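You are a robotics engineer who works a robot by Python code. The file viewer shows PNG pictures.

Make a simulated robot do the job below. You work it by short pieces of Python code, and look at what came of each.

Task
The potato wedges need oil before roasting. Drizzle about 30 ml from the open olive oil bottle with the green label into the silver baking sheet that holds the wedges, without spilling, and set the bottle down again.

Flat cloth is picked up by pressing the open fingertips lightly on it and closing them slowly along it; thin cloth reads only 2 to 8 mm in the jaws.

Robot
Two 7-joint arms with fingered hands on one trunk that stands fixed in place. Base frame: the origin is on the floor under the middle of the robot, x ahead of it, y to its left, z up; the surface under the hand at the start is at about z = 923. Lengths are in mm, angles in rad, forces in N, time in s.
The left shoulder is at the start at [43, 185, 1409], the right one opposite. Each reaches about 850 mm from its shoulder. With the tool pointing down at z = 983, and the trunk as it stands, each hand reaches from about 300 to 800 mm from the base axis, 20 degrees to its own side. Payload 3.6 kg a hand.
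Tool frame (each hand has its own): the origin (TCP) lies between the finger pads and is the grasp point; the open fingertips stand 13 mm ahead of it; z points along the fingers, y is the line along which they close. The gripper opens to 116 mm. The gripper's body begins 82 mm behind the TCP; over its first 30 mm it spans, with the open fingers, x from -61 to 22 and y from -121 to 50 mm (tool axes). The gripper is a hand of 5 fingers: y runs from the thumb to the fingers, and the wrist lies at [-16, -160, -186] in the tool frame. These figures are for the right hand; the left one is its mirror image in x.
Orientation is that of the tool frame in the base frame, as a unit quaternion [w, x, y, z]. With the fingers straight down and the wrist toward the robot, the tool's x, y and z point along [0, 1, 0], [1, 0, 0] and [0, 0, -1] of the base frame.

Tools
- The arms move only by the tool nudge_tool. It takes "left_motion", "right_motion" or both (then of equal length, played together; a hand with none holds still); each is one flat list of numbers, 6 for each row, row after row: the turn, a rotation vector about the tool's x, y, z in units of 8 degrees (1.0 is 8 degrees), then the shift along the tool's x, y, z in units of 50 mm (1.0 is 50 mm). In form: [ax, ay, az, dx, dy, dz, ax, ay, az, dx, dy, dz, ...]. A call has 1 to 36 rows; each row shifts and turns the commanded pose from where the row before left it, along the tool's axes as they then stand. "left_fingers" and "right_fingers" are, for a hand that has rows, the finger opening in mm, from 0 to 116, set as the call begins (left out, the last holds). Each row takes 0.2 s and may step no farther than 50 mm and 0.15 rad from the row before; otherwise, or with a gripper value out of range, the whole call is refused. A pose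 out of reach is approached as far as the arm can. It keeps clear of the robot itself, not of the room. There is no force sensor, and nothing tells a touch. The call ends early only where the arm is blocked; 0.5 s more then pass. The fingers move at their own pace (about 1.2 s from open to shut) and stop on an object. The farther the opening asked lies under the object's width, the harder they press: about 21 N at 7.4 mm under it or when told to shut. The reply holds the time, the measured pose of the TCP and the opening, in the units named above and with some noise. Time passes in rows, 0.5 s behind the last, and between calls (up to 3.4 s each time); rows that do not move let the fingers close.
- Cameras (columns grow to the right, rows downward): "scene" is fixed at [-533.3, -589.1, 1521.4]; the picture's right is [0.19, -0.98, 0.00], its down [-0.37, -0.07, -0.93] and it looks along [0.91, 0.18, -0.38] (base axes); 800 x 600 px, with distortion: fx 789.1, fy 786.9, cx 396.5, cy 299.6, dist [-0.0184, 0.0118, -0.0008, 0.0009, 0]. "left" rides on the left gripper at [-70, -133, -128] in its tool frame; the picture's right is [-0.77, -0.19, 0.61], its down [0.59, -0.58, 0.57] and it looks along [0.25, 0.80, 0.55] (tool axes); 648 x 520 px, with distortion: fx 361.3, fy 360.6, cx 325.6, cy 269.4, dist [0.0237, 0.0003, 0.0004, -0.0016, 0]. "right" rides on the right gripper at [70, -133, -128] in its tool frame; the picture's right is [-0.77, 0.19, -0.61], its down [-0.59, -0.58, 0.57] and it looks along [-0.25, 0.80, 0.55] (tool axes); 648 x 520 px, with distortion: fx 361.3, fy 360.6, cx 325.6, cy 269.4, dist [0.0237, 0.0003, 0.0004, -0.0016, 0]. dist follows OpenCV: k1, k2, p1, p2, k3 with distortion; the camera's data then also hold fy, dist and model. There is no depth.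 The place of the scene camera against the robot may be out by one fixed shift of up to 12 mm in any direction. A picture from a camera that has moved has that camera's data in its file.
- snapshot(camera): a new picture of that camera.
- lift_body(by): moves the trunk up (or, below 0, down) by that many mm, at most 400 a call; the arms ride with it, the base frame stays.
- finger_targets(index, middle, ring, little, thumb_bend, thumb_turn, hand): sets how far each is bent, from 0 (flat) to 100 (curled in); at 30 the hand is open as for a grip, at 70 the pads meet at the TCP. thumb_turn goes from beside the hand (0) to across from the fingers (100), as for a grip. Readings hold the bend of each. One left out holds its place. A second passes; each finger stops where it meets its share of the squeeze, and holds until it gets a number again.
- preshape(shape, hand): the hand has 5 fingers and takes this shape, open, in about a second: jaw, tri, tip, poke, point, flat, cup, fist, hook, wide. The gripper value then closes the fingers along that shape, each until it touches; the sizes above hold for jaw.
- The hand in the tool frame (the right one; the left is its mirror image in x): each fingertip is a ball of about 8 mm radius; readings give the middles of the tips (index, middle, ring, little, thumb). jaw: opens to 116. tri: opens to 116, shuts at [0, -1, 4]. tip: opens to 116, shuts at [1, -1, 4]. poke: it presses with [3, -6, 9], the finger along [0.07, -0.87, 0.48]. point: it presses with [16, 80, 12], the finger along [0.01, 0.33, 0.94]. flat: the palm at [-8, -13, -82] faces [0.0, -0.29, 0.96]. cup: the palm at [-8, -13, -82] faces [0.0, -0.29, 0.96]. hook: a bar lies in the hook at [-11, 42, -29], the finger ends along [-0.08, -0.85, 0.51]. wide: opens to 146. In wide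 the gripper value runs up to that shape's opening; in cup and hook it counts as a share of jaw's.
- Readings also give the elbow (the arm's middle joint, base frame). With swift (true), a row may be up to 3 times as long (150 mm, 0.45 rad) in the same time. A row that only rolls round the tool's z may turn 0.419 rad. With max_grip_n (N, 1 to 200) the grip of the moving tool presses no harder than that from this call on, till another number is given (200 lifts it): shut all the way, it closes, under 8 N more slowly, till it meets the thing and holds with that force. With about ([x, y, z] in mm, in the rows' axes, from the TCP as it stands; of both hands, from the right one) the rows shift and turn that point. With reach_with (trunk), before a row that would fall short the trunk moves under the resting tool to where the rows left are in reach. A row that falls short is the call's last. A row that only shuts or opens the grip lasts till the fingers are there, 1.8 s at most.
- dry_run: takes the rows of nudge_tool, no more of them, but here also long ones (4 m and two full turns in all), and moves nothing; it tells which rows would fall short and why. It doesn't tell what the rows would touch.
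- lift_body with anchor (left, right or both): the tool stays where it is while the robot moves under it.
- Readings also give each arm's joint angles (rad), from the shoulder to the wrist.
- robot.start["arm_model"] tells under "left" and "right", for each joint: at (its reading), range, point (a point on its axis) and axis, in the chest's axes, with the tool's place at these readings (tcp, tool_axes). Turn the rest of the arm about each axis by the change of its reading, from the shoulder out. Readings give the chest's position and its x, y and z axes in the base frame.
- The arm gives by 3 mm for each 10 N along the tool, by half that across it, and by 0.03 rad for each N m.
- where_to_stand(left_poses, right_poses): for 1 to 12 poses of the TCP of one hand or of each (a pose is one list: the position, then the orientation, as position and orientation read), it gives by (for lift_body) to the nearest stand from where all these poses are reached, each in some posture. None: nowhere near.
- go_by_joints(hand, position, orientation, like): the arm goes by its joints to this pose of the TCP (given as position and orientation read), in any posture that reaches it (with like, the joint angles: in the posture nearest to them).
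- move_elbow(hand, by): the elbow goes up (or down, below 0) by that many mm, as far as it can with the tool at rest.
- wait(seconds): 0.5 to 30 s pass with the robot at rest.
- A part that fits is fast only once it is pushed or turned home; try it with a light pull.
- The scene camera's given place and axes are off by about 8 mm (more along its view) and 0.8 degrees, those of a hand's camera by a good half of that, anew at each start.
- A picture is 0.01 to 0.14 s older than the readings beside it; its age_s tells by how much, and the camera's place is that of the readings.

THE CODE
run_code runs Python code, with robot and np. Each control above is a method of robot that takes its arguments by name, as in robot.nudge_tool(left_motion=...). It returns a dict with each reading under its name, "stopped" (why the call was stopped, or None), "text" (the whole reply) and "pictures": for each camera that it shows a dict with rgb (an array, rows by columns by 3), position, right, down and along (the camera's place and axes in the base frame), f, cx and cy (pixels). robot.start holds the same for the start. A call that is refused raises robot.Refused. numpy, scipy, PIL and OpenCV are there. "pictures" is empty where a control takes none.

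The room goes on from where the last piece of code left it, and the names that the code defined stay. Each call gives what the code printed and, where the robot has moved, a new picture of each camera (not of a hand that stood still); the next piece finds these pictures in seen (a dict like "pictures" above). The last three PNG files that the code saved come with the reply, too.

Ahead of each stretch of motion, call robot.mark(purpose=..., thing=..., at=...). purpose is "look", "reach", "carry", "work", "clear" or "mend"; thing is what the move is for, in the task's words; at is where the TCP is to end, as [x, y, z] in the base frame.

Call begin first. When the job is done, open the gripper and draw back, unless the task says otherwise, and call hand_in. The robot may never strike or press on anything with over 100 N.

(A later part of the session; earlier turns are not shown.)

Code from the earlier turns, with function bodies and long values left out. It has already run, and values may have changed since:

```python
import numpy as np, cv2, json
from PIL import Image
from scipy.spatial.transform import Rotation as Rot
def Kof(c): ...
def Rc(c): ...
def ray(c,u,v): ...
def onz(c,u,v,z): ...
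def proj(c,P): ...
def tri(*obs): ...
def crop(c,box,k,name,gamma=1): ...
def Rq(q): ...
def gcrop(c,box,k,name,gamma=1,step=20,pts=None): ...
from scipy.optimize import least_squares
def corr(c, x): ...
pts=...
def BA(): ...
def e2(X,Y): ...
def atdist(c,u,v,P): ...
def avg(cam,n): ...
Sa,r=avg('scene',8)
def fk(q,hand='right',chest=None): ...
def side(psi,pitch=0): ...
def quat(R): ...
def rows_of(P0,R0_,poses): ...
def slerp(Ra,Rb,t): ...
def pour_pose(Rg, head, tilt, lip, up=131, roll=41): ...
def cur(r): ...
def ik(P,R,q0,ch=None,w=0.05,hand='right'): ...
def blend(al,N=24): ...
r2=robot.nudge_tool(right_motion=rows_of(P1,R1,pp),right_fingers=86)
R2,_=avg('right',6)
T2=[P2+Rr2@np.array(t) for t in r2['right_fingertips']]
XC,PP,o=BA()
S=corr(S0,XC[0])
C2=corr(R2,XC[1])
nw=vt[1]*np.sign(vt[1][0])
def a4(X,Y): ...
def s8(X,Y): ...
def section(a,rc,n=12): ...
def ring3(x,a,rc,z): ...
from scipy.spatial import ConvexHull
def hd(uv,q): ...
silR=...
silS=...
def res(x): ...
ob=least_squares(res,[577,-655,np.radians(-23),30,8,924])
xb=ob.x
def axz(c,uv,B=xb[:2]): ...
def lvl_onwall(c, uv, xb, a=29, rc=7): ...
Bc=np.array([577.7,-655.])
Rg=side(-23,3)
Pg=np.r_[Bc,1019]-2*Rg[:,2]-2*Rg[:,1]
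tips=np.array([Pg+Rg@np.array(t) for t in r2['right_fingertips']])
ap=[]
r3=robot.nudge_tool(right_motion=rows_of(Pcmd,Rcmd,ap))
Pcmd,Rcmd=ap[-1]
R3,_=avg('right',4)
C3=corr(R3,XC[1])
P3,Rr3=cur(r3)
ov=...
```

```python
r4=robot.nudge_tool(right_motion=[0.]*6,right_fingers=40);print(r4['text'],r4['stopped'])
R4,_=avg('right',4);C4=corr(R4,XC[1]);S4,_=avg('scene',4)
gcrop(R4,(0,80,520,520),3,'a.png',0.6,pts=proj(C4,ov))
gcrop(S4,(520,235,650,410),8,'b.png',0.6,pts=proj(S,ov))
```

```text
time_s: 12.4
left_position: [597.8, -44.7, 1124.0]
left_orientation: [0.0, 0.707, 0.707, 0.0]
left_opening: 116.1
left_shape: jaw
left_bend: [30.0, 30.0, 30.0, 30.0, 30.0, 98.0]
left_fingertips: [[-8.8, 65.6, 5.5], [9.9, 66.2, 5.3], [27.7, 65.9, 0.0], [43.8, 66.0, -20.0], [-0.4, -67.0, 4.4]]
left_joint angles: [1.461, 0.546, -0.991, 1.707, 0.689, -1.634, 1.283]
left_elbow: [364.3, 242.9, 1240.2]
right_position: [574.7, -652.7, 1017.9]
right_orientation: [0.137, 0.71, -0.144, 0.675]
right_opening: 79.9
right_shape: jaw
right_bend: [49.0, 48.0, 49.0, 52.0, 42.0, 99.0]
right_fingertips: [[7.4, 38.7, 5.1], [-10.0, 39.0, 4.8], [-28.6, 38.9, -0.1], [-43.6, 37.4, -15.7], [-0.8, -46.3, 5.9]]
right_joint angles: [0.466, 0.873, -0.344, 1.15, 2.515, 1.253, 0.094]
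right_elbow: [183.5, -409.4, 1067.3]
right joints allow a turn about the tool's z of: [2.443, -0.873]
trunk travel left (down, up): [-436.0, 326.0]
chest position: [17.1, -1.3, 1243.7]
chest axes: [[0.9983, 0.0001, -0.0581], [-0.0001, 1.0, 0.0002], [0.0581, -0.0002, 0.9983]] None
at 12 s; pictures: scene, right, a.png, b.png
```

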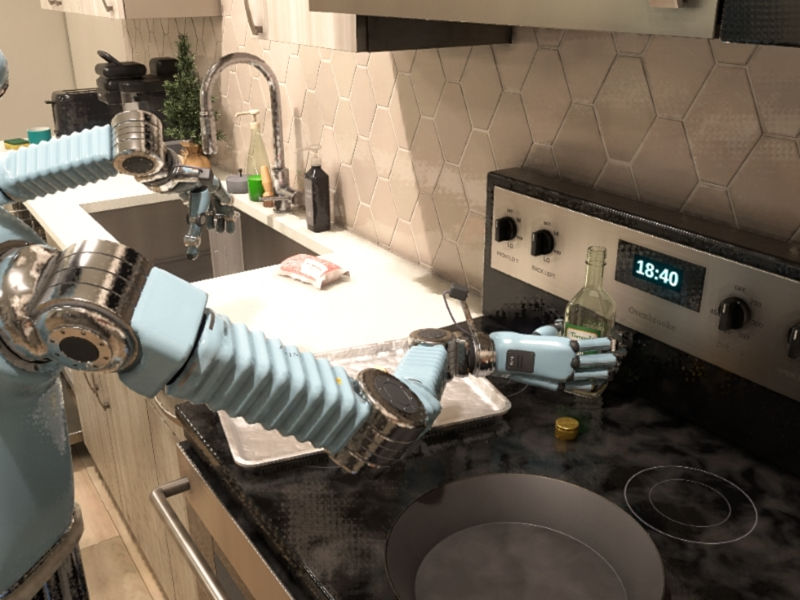

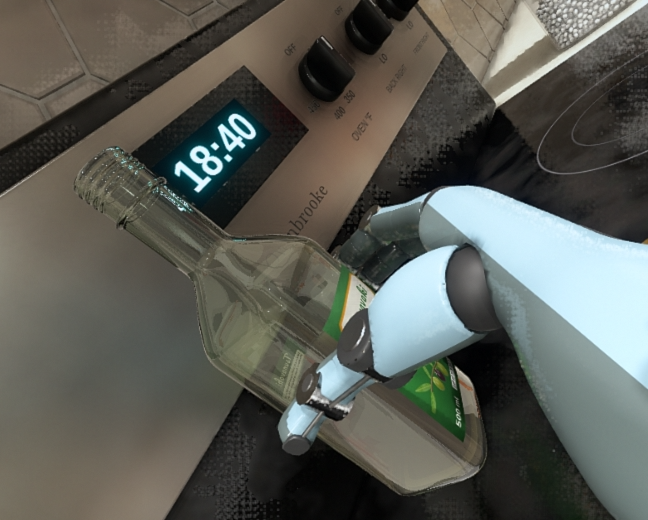

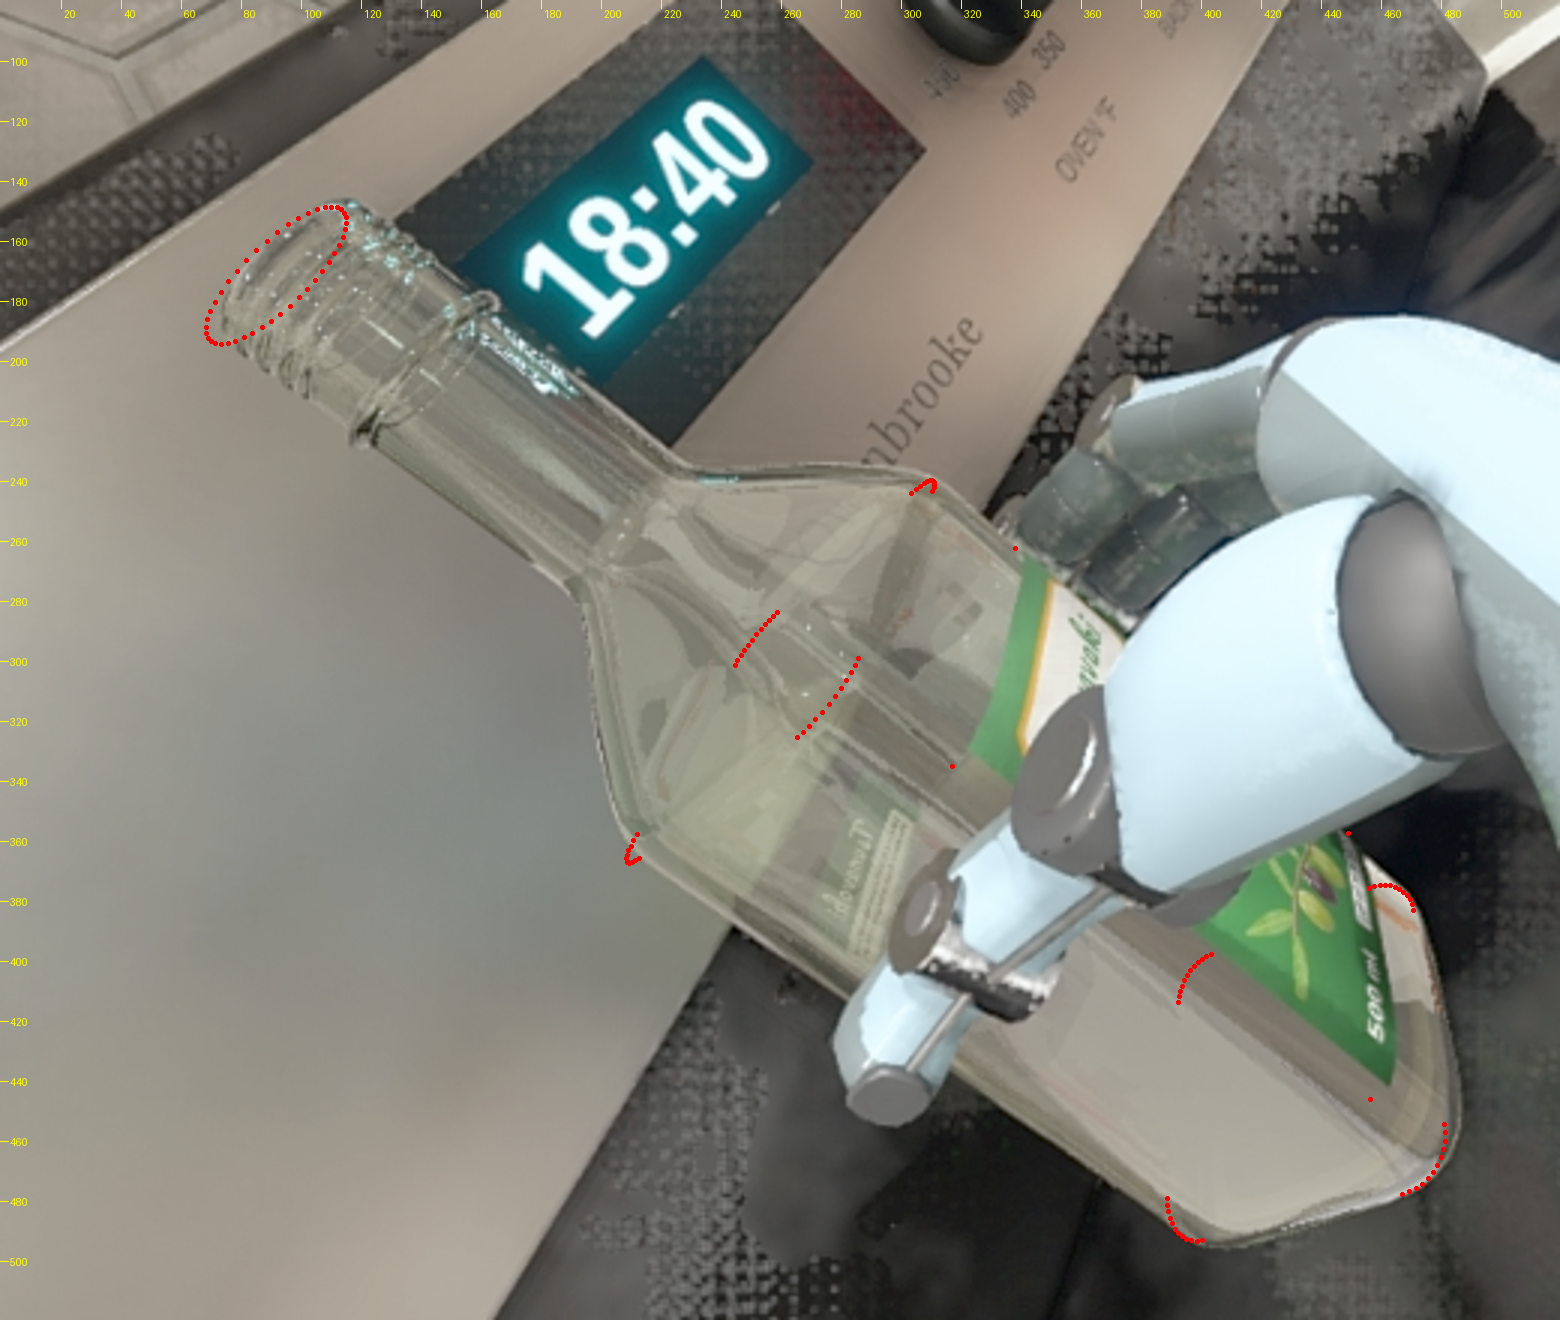

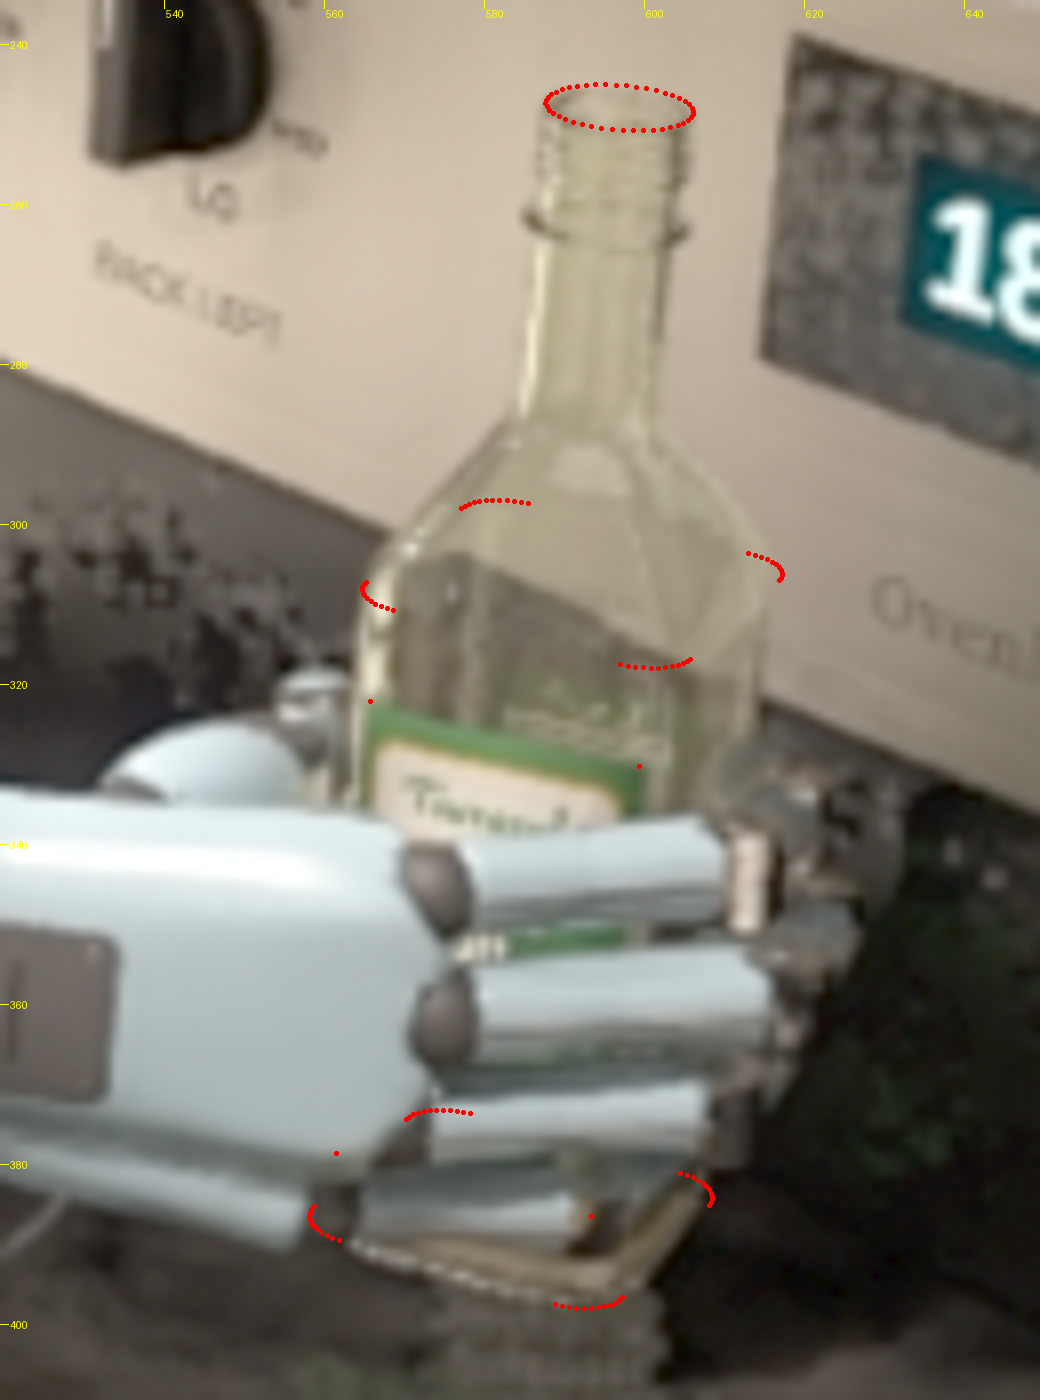

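```python
def mkvox(a=28.7,rc=7,z0=5,zb=137,zn=169,rn=10.6,H=228.6,h=0.8):
    g=np.arange(-30,30.01,h);zs=np.arange(z0+h/2,H,h);X,Y=np.meshgrid(g,g,indexing='ij');out=[]
    for z in zs:
        t=np.clip((z-zb)/(zn-zb),0,1);A=a+(rn-a)*t;RC=rc+(rn-rc)*t
        m=np.hypot(np.maximum(abs(X)-(A-RC),0),np.maximum(abs(Y)-(A-RC),0))<RC
        out.append(np.c_[X[m],Y[m],np.full(m.sum(),z)])
    return np.vstack(out).astype(np.float32),h**3/1000
VX,dv=mkvox();print('capacity',len(VX)*dv,'V at 85',(VX[:,2]<85).sum()*dv,'per mm',((VX[:,2]<100)&(VX[:,2]>20)).sum()*dv/80)
def upv(tilt,roll=41):
    t,r=np.radians(tilt),np.radians(roll);return np.array([-np.sin(t)*np.cos(r),-np.sin(t)*np.sin(r),np.cos(t)])
def Vret(u,head=0,rn=10.6,H=228.6):
    lip=u[2]*H-rn*np.hypot(u[0],u[1]);return ((VX@u.astype(np.float32))<lip+head).sum()*dv
for t in range(78,92): print(t,[round(Vret(upv(t),h),1) for h in(0,1,2,3,4)],round(Vret(upv(t,0)),1))
```

```text
capacity 503.76908800000007 V at 85 261.9392 per mm 3.2742400000000003
78 [np.float64(423.1), np.float64(430.2), np.float64(437.1), np.float64(443.7), np.float64(449.9)] 418.8
79 [np.float64(407.2), np.float64(415.2), np.float64(422.9), np.float64(430.3), np.float64(437.5)] 401.5
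80 [np.float64(389.1), np.float64(397.8), np.float64(406.4), np.float64(414.6), np.float64(422.6)] 380.3
81 [np.float64(368.8), np.float64(378.3), np.float64(387.6), np.float64(396.6), np.float64(405.4)] 356.7
82 [np.float64(346.4), np.float64(356.6), np.float64(366.6), np.float64(376.4), np.float64(385.9)] 333.0
83 [np.float64(322.0), np.float64(332.9), np.float64(343.5), np.float64(354.0), np.float64(364.3)] 309.4
84 [np.float64(295.8), np.float64(307.2), np.float64(318.5), np.float64(329.6), np.float64(340.6)] 286.0
85 [np.float64(268.0), np.float64(279.8), np.float64(291.5), np.float64(303.3), np.float64(314.8)] 262.6
86 [np.float64(239.1), np.float64(251.0), np.float64(263.1), np.float64(275.2), np.float64(287.3)] 239.4
87 [np.float64(209.9), np.float64(221.7), np.float64(233.8), np.float64(246.0), np.float64(258.3)] 216.3
88 [np.float64(181.4), np.float64(192.7), np.float64(204.4), np.float64(216.4), np.float64(228.7)] 193.2
89 [np.float64(154.3), np.float64(164.9), np.float64(176.0), np.float64(187.5), np.float64(199.4)] 170.4
90 [np.float64(129.4), np.float64(139.0), np.float64(149.3), np.float64(160.1), np.float64(171.3)] 149.5
91 [np.float64(107.0), np.float64(115.6), np.float64(124.9), np.float64(134.8), np.float64(145.1)] 125.2
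at 12 s; pictures: none, as the robot has not moved
```

```python
P4,Rr4=cur(r4)
def Rz(d): return Rot.from_rotvec([0,0,np.radians(d)]).as_matrix()
# bottle frame (x: into the label face, y: left, z: up; origin at the base) in the tool frame
Rb_t=Rr4.T@Rz(-22);tb_t=Rr4.T@(np.r_[Bc,922.7]-P4)
Pgr,Rgr=Pcmd.copy(),Rcmd.copy()
n3=np.r_[nw,0];tw=np.array([-nw[1],nw[0],0])
lift=[(Pgr+np.array([0,0,u])-n3*b+tw*l,Rz(y)@Rgr) for u,b,l,y in[(2,1,0,0),(7,5,0,0),(17,13,0,0),(31,25,1,1),(47,40,3,3),(61,55,6,6),(71,67,9,8.5),(76,73,11,10)]]
print(lift[-1][0])
print(robot.dry_run(right_motion=rows_of(Pcmd,Rcmd,lift))['text'].split('\n')[0])
robot.mark(purpose='carry',thing='olive oil bottle with the green label',at=[float(v) for v in lift[-1][0]])
r5=robot.nudge_tool(right_motion=rows_of(Pcmd,Rcmd,lift));Pcmd,Rcmd=lift[-1]
def show(r): print('\n'.join(l for l in r['text'].split('\n') if not l.startswith('left')),r['stopped'])
show(r5)
R5,_=avg('right',4);S5,_=avg('scene',4)
a=np.hstack([R4['rgb'][120:510,50:510],R5['rgb'][120:510,50:510]])
Image.fromarray((255*(a/255)**.7).astype(np.uint8)).resize((1840,780),Image.BICUBIC).save('a.png')
```

```text
[ 532.9 -592.9 1095.1]
every row is in reach
time_s: 14.6
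right_position: [533.3, -593.3, 1093.1]
right_orientation: [0.077, 0.723, -0.081, 0.682]
right_opening: 80.0
right_shape: jaw
right_bend: [49.0, 48.0, 49.0, 52.0, 42.0, 100.0]
right_fingertips: [[7.4, 38.7, 5.1], [-10.0, 39.0, 4.8], [-28.6, 38.9, -0.1], [-44.3, 36.3, -17.0], [-0.1, -45.4, 5.7]]
right_joint angles: [0.178, 1.012, -0.143, 1.758, 2.653, 1.356, -0.141]
right_elbow: [102.7, -452.2, 1078.8]
right joints allow a turn about the tool's z of: [3.142, -2.967]
trunk travel left (down, up): [-436.0, 326.0]
chest position: [19.2, -1.3, 1243.4]
chest axes: [[0.9983, 0.0001, -0.0587], [0.0, 1.0, 0.0011], [0.0587, -0.0011, 0.9983]] None
at 15 s; pictures: scene, right, a.png
```

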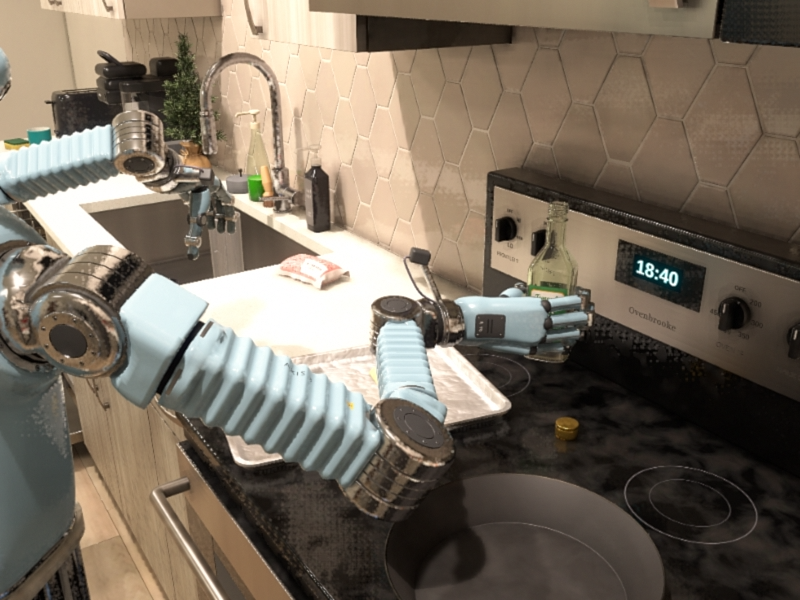

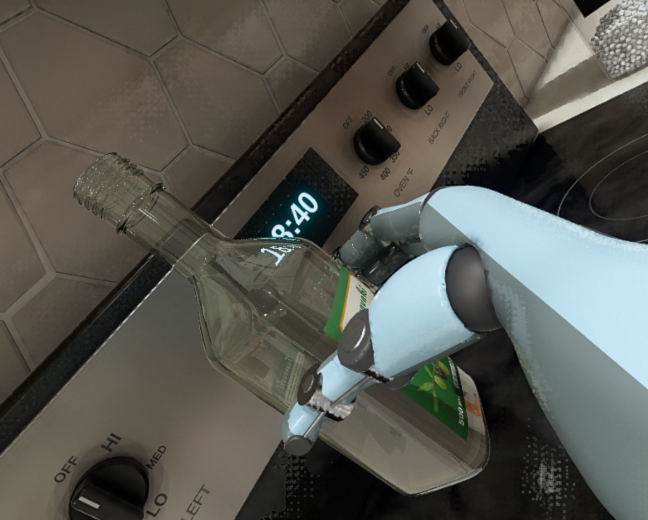

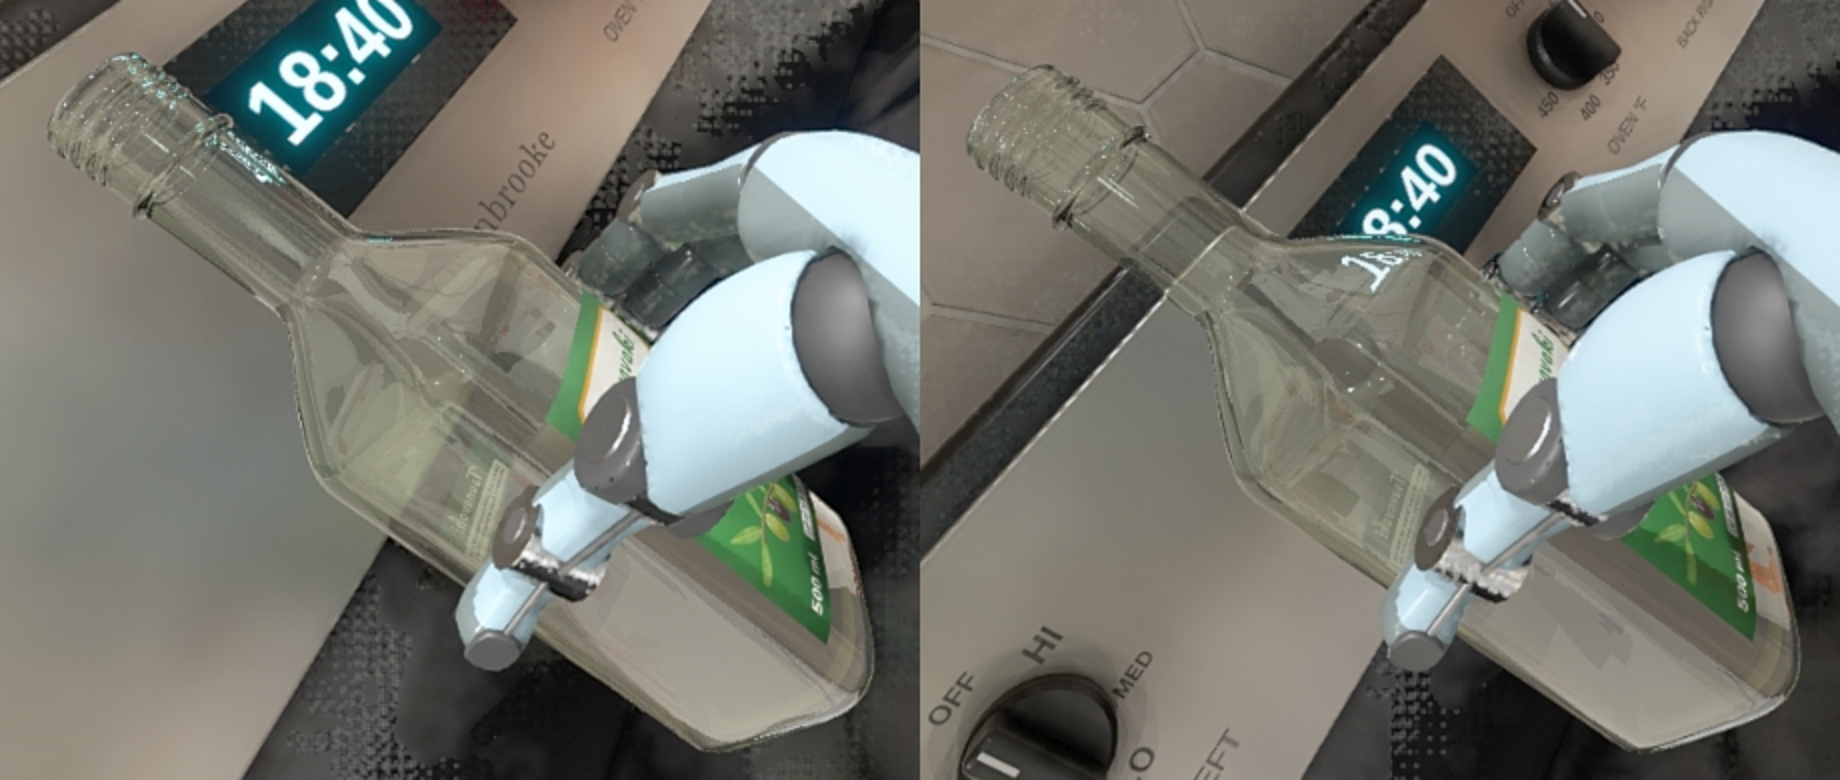

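```python
HB=228.6;HEAD=75;ROLL=42
def bottleR(head,tilt,roll=ROLL):
    h=np.radians(head);ax=np.array([-np.sin(h),np.cos(h),0])
    return Rot.from_rotvec(ax*np.radians(tilt)).as_matrix()@Rz(head-roll)
def tool_from_mouth(M,Rb):
    R=Rb@Rb_t.T; return np.array(M)-R@(tb_t+Rb_t@[0,0,HB]),R
def mouth_of(P,R): return P+R@(tb_t+Rb_t@[0,0,HB])
MF=np.array([477,-336,1032.])
Pf,Rf=tool_from_mouth(MF,bottleR(HEAD,86.5));print(Pf)
def tiltpose(t):
    Rb=bottleR(HEAD,t);R=Rb@Rb_t.T
    s_=(86.5-t)/36.5
    z=Pf[2]+(1078-Pf[2])*np.sin(np.clip(s_,-1,1)*np.pi/2) if t>=50 else 1078
    return np.array([Pf[0],Pf[1],z]),R
def lowest(P,R):
    c=np.c_[section(31.5,9.5),np.zeros(48)];c=np.r_[c,c+[0,0,137]]
    return (P+(tb_t+c@Rb_t.T)@R.T)[:,2].min()
for t in(50,60,70,80,84,86.5,88): p,R=tiltpose(t);print(t,p,mouth_of(p,R),round(lowest(p,R)),p+R@[-16,-160,-186],p+R@[70,-133,-128])
Rb0=Rcmd@Rb_t;h0=np.degrees(np.arctan2(Rb0[1,0],Rb0[0,0]))+ROLL;print(h0,Rb0[:,2].round(4).tolist())
P50,R50=tiltpose(50)
def ss(t): t=np.clip(t,0,1);return t*t*(3-2*t)
N=18;carry=[]
E=(bottleR(h0,0)@Rb_t.T).T@Rcmd
for t in np.linspace(0,1,N+1)[1:]:
    a=ss(t/0.85);b=ss((t-0.25)/0.75)
    R=bottleR(h0+(HEAD-h0)*a,50*b)@Rb_t.T@slerp(E,np.eye(3),a)
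    p=Pcmd+(P50-Pcmd)*a;p[2]=Pcmd[2]+(P50[2]-Pcmd[2])*b+8*np.sin(np.pi*t)
    carry.append((p,R))
rw=np.array(rows_of(Pcmd,Rcmd,carry)).reshape(-1,6)
print(np.linalg.norm(rw[:,:3],axis=1).max()*np.radians(8),np.linalg.norm(rw[:,3:],axis=1).max()*50,[round(lowest(*c)) for c in carry])
d=robot.dry_run(right_motion=rows_of(Pcmd,Rcmd,carry+[tiltpose(t) for t in(57,64,71,78,84,90)]))['text'].split('\n')[0];print(d)
if d.startswith('every'):
    robot.mark(purpose='carry',thing='olive oil bottle with the green label',at=[float(v) for v in P50])
    r6=robot.nudge_tool(right_motion=rows_of(Pcmd,Rcmd,carry));Pcmd,Rcmd=carry[-1];show(r6)
```

```text
[ 439.4 -463.9 1025.9]
50 [ 439.4 -463.9 1078. ] [ 469.3 -364.8 1162.2] 984 [ 197.6 -422.7 1094.9] [ 278.7 -360.5 1127.4]
60 [ 439.4 -463.9 1073.2] [ 472.7 -352.2 1138.2] 989 [ 198.5 -419.6 1093.8] [ 280.6 -353.1 1111.8]
70 [ 439.4 -463.9 1059.9] [ 475.1 -343.  1103.6] 987 [ 199.5 -415.8 1083.5] [ 282.1 -347.6 1086.3]
80 [ 439.4 -463.9 1040.3] [ 476.6 -337.5 1061.4] 982 [ 200.6 -411.6 1066.3] [ 283.  -344.2 1053.9]
84 [ 439.4 -463.9 1031.5] [ 476.9 -336.4 1043.4] 979 [ 201.1 -409.8 1058.2] [ 283.2 -343.5 1039.9]
86.5 [ 439.4 -463.9 1025.9] [ 477. -336. 1032.] 978 [ 201.4 -408.7 1053. ] [ 283.3 -343.2 1030.9]
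88 [ 439.4 -463.9 1022.5] [ 477.  -335.9 1025.1] 977 [ 201.6 -408.  1049.9] [ 283.3 -343.1 1025.6]
29.937707835349777 [0.0018, -0.0006, 1.0]
0.11624924656146692 15.618841357759694 [1001, 1003, 1004, 1005, 1006, 1005, 1003, 1000, 996, 993, 990, 988, 987, 986, 986, 986, 985, 984]
every row is in reach
time_s: 18.5
right_position: [438.8, -464.4, 1077.3]
right_orientation: [0.087, 0.782, 0.431, 0.442]
right_opening: 71.0
right_shape: jaw
right_bend: [49.0, 49.0, 49.0, 53.0, 43.0, 99.0]
right_fingertips: [[9.3, 38.0, 4.8], [-9.9, 37.7, 5.2], [-27.9, 38.1, -0.5], [-43.4, 36.1, -16.1], [0.6, -46.9, 4.7]]
right_joint angles: [-0.801, 1.443, 0.227, 2.19, 2.299, 0.813, -0.244]
right_elbow: [-46.2, -493.1, 1238.1]
right joints allow a turn about the tool's z of: [0.349, -5.411]
trunk travel left (down, up): [-436.0, 326.0]
chest position: [19.1, -1.1, 1243.2]
chest axes: [[0.9983, 0.0, -0.0587], [0.0, 1.0, 0.0009], [0.0587, -0.0009, 0.9983]] None
at 19 s; pictures: scene, right
```

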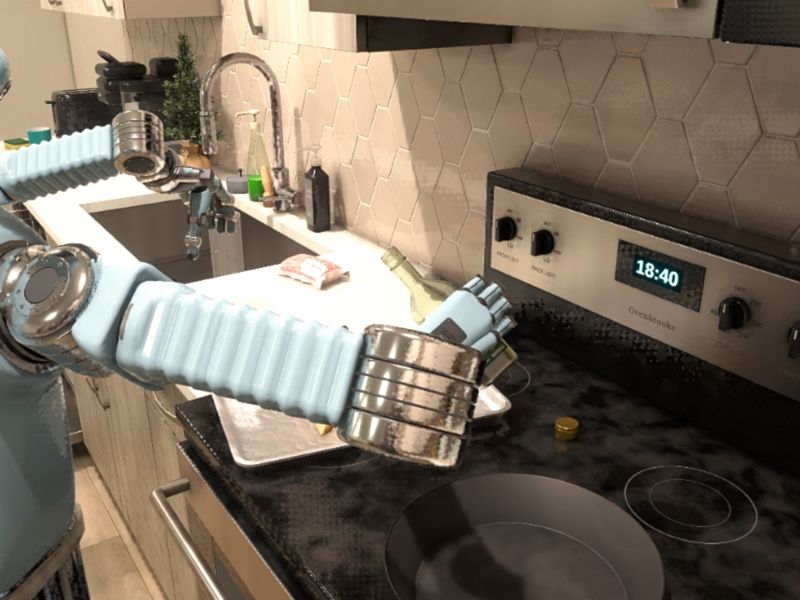

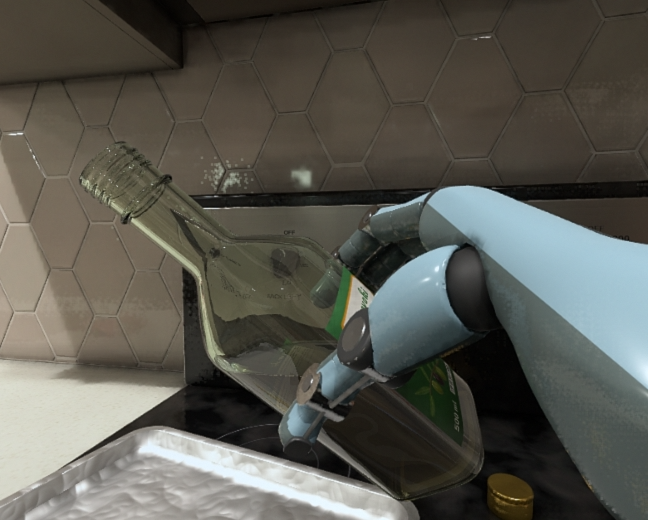

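```python
R6,_=avg('right',8);C6=corr(R6,XC[1]);S6,_=avg('scene',4)
gcrop(R6,(60,120,500,510),3,'a.png',0.55)
gcrop(R6,(185,300,345,430),9,'b.png',0.55,step=10)
gcrop(S6,(370,230,530,400),8,'c.png',0.9)
```

```text
at 19 s; pictures: a.png, b.png, c.png
```

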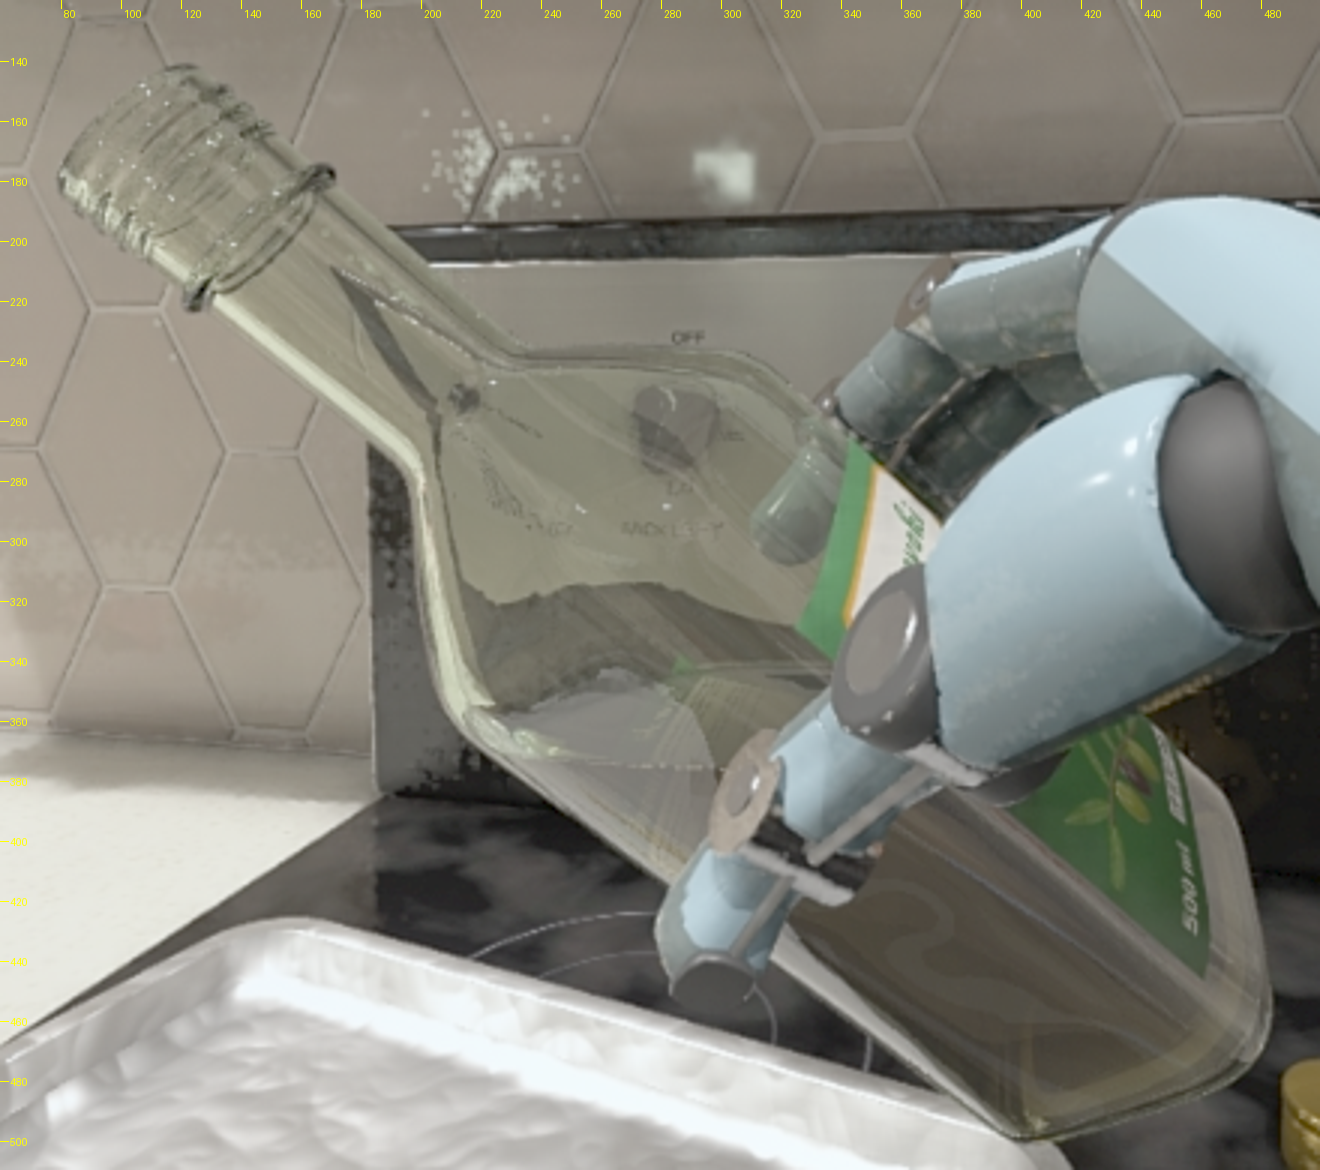

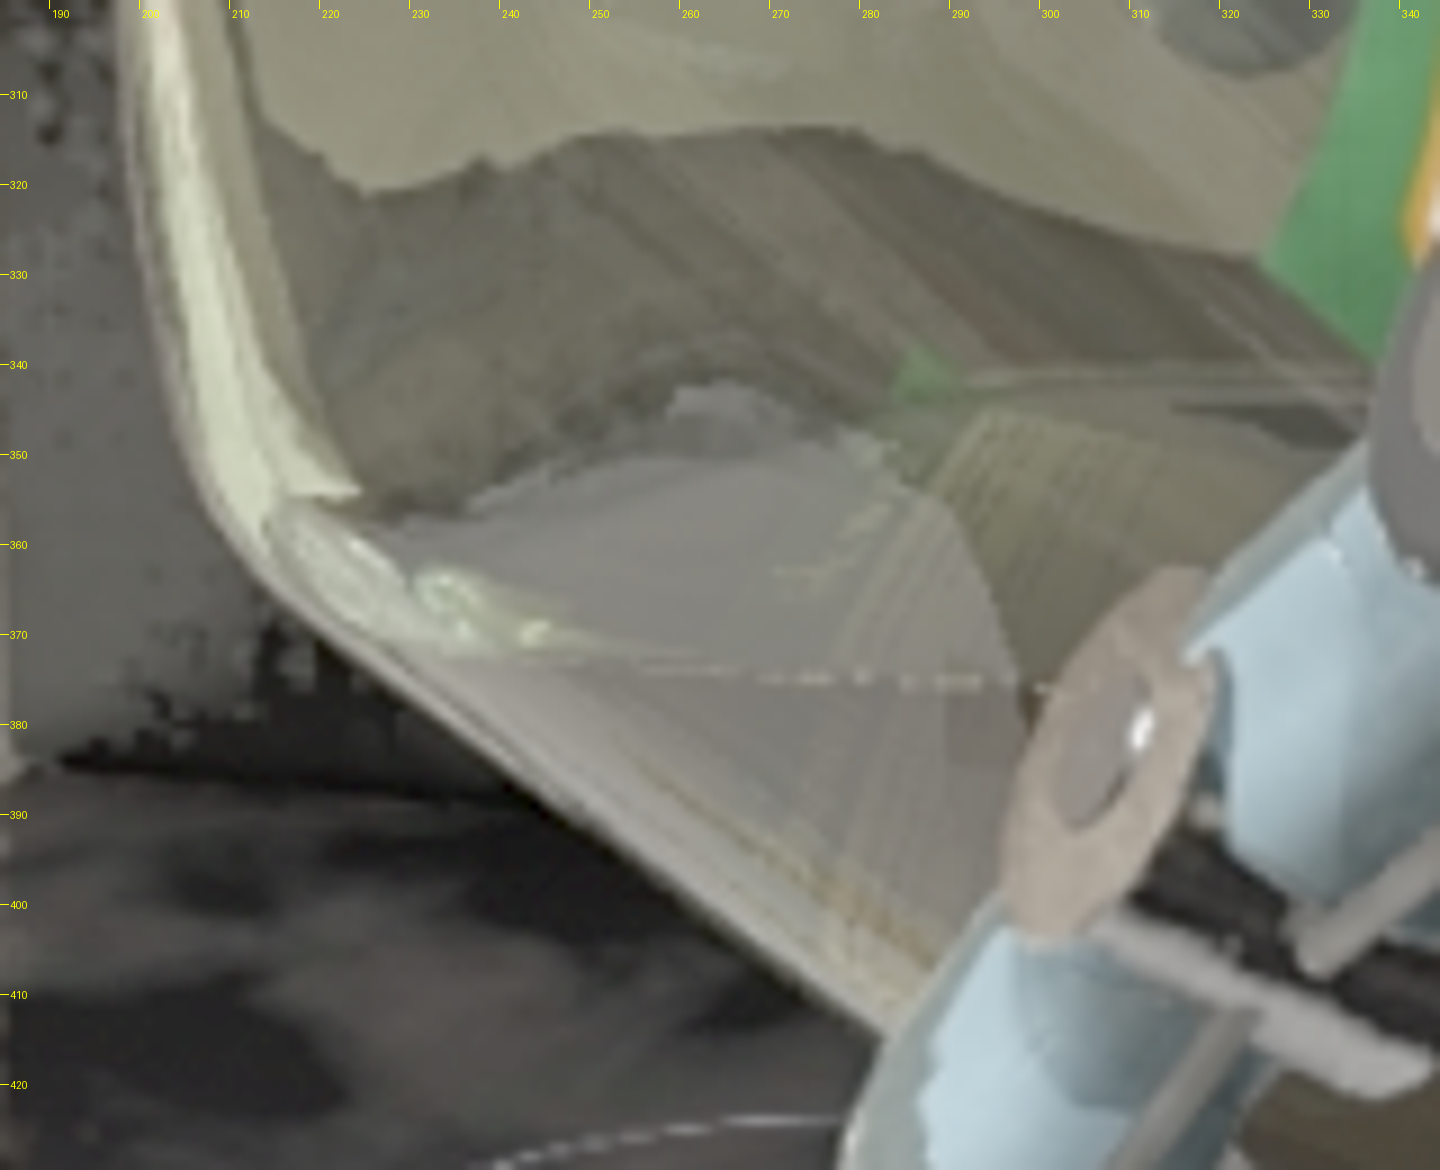

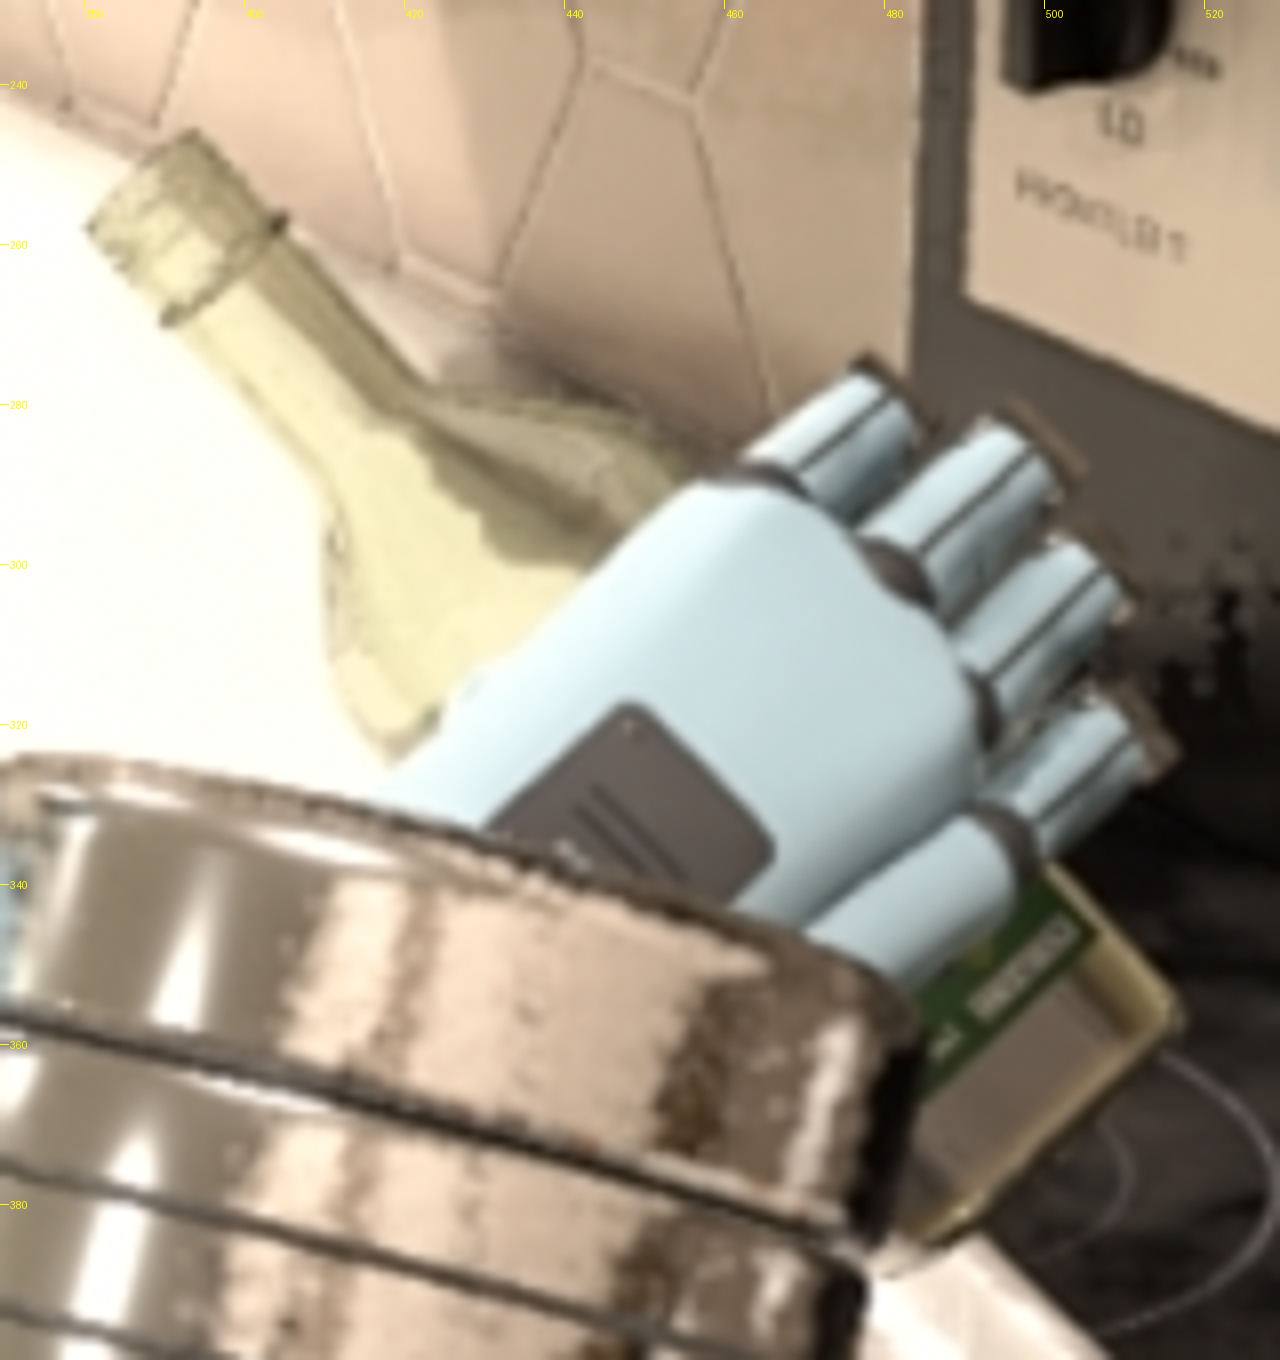

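```python
def cyl(r,z,n=48): t=np.linspace(0,2*np.pi,n,endpoint=False);return np.c_[r*np.cos(t),r*np.sin(t),np.full(n,z)]
def sec3(a,rc,z): p=section(a,rc);return np.c_[p,np.full(len(p),z)]
def parts(sh):
    a,rc,rr,zr,rn,ly,lx,lzu,lzl=sh
    return dict(body=np.r_[sec3(a-2,rc-2,0),sec3(a,rc,3),sec3(a,rc,136)],neck=np.r_[cyl(rn+.5,170),cyl(rn,204)],ring=cyl(rr,zr),mouth=np.r_[cyl(12.6,228.6),cyl(12.6,222)],
      UL=np.array([[lx,ly,lzu]]),UR=np.array([[lx,-ly,lzu]]),LL=np.array([[lx,ly,lzl]]),LR=np.array([[lx,-ly,lzl]]))
def vres(cam,Rb,tb,ob,sh):
    pa=parts(sh);r=[]
    for k,v in ob.items():
        uv=proj(cam,pa[k]@Rb.T+tb)
        r+=list(uv[0]-v) if k in('UL','UR','LL','LR') else list(hd(uv,v))
    return np.array(r)
def mk(box,k): return lambda *ps:[(box[0]+X/k-.5,box[1]+Y/k-.5) for X,Y in ps]
f=mk((60,120),3)
ob6=dict(ring=f((187,310),(335,170)),UL=f((797,630))[0],UR=f((852,441))[0],LL=f((1204,977))[0],
 body=f((470,742),(560,808),(650,872),(830,993),(900,1050),(985,1120),(1025,1141),(1100,1127),(1200,1098),(1255,1065),(1272,1000),(1258,900),(1235,810),(1200,770),(780,372),(810,397)),
 neck=f((240,330),(320,393),(385,447),(360,210),(430,272),(490,330)),mouth=f((185,63),(58,180),(110,103)))
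f=mk((0,80),3)
ob3=dict(ring=f((350,445),(497,300)),UL=f((963,768))[0],UR=f((1026,556))[0],LL=f((1381,1093))[0],
 body=f((660,882),(740,937),(830,995),(1000,1108),(1100,1173),(1165,1218),(1210,1242),(1300,1226),(1400,1200),(1445,1165),(1455,1090),(1440,980),(1418,900),(960,497),(990,523)),
 neck=f((400,472),(480,533),(550,587),(530,338),(600,397),(660,445)),mouth=f((345,202),(215,330),(262,243)))
f=mk((30,270),4)
ob2=dict(ring=f((200,305),(360,145)),UL=f((765,652))[0],UR=f((908,360))[0],LL=f((1210,942))[0],LR=f((1273,630))[0],body=silR,neck=f((240,308),(330,368),(410,423),(400,193),(470,240),(520,276)),mouth=f((76,212),(220,72)))
f=mk((545,235),8)
obS=dict(ring=f((323,215),(493,225)),UL=f((170,703))[0],UR=f((440,763))[0],LL=f((135,1155))[0],LR=f((392,1215))[0],body=silS,mouth=f((417,87)))
P6,Rr6=cur(r6)
def pose(x,R0,t0): 
    R=Rot.from_rotvec(x[:3]).as_matrix();c=t0+R0@[0,0,110];return R@R0,c+R@(t0-c)+x[3:]
tb0=np.r_[Bc,922.7];sh0=np.array([31.2,9.5,15.3,207,12.8,27,-30,115.6,20.5])
def resall(x):
    sh=x[:9];Ru=Rz(x[9]);tu=tb0+x[10:13]
    r=[vres(S,Ru,tu,obS,sh)*1.5,vres(C2,*pose(x[13:19],Ru,tu),ob2,sh),vres(C3,*pose(x[19:25],Ru,tu),ob3,sh),vres(C6,*pose(x[25:31],Rr6@Rb_t,P6+Rr6@tb_t),ob6,sh)]
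    r+=[x[13:16]/.004,x[16:19]/1.5,x[19:22]/.004,x[22:25]/1.5,x[25:28]/.05,x[28:31]/3,x[10:13]/1.5]
    return np.concatenate(r)
oo=least_squares(resall,np.r_[sh0,-23,np.zeros(21)],loss='soft_l1',x_scale=np.r_[np.ones(13),np.tile([.01]*3+[1]*3,3)]);x=oo.x
SH=x[:9];print(SH,x[9:13],np.degrees(x[25:28]),x[28:31],np.degrees(x[19:22]),x[22:25],np.sqrt((oo.fun**2).mean()))
Rb6,tb6=pose(x[25:31],Rr6@Rb_t,P6+Rr6@tb_t)
def tiltof(Rb): u=Rb[2];return round(np.degrees(np.arccos(u[2])),2),round(np.degrees(np.arctan2(-u[1],-u[0])),1)
print('tilt, roll',tiltof(Rb6),'from the hand alone',tiltof(Rr6@Rb_t))
def inner_sd(q,a=28.7,rc=7,zb=137,zn=169,rn=10.6):
    t=np.clip((q[:,2]-zb)/(zn-zb),0,1);A=a+(rn-a)*t;RC=rc+(rn-rc)*t
    return np.hypot(np.maximum(abs(q[:,0])-(A-RC),0),np.maximum(abs(q[:,1])-(A-RC),0))-RC
def volume_at(cam,Rb,tb,uv):
    o,d=ray(cam,*uv);ts=np.arange(60,330,0.05);p=o+ts[:,None]*d;q=(p-tb)@Rb;ins=inner_sd(q)<0
    if not ins.any(): return None
    i=ins.argmax();return q[i],round(p[i,2],2),round(((VX@Rb[2].astype(np.float32))<p[i,2]-tb[2]).sum()*dv,1)
f=mk((185,300),9)
for uv in f((480,657),(580,662),(690,669),(810,679),(960,683),(1045,688)): print(uv,volume_at(C6,Rb6,tb6,uv))
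pa=parts(SH);gcrop(R6,(60,120,500,510),3,'a.png',0.55,pts=proj(C6,np.vstack(list(pa.values()))@Rb6.T+tb6))
```

```text
[ 33.   16.1  15.4 205.7  12.9  26.3 -29.8 114.4  20.9] [-23.   -0.4  -0.1   1. ] [2.3 1.1 1.3] [-0.2 -1.2  0. ] [-0.1 -0.1 -0. ] [-0.8 -0.3  0.1] 0.8440770637715302
tilt, roll (np.float64(47.82), np.float64(39.5)) from the hand alone (np.float64(49.8), np.float64(41.6))
(237.83333333333334, 372.5) (array([ 22.7,  28.6, 122.8]), np.float64(1067.48), np.float64(256.9))
(248.94444444444446, 373.05555555555554) (array([ 18.2,  28.7, 119.3]), np.float64(1067.63), np.float64(257.6))
(261.1666666666667, 373.8333333333333) (array([ 13.4,  28.7, 115.3]), np.float64(1067.67), np.float64(257.8))
(274.5, 374.94444444444446) (array([  8.4,  28.7, 110.9]), np.float64(1067.56), np.float64(257.2))
(291.1666666666667, 375.3888888888889) (array([  1.9,  28.7, 105.9]), np.float64(1067.98), np.float64(259.3))
(300.6111111111111, 375.94444444444446) (array([ -1.7,  28.7, 103. ]), np.float64(1068.04), np.float64(259.6))
at 19 s; pictures: a.png
```

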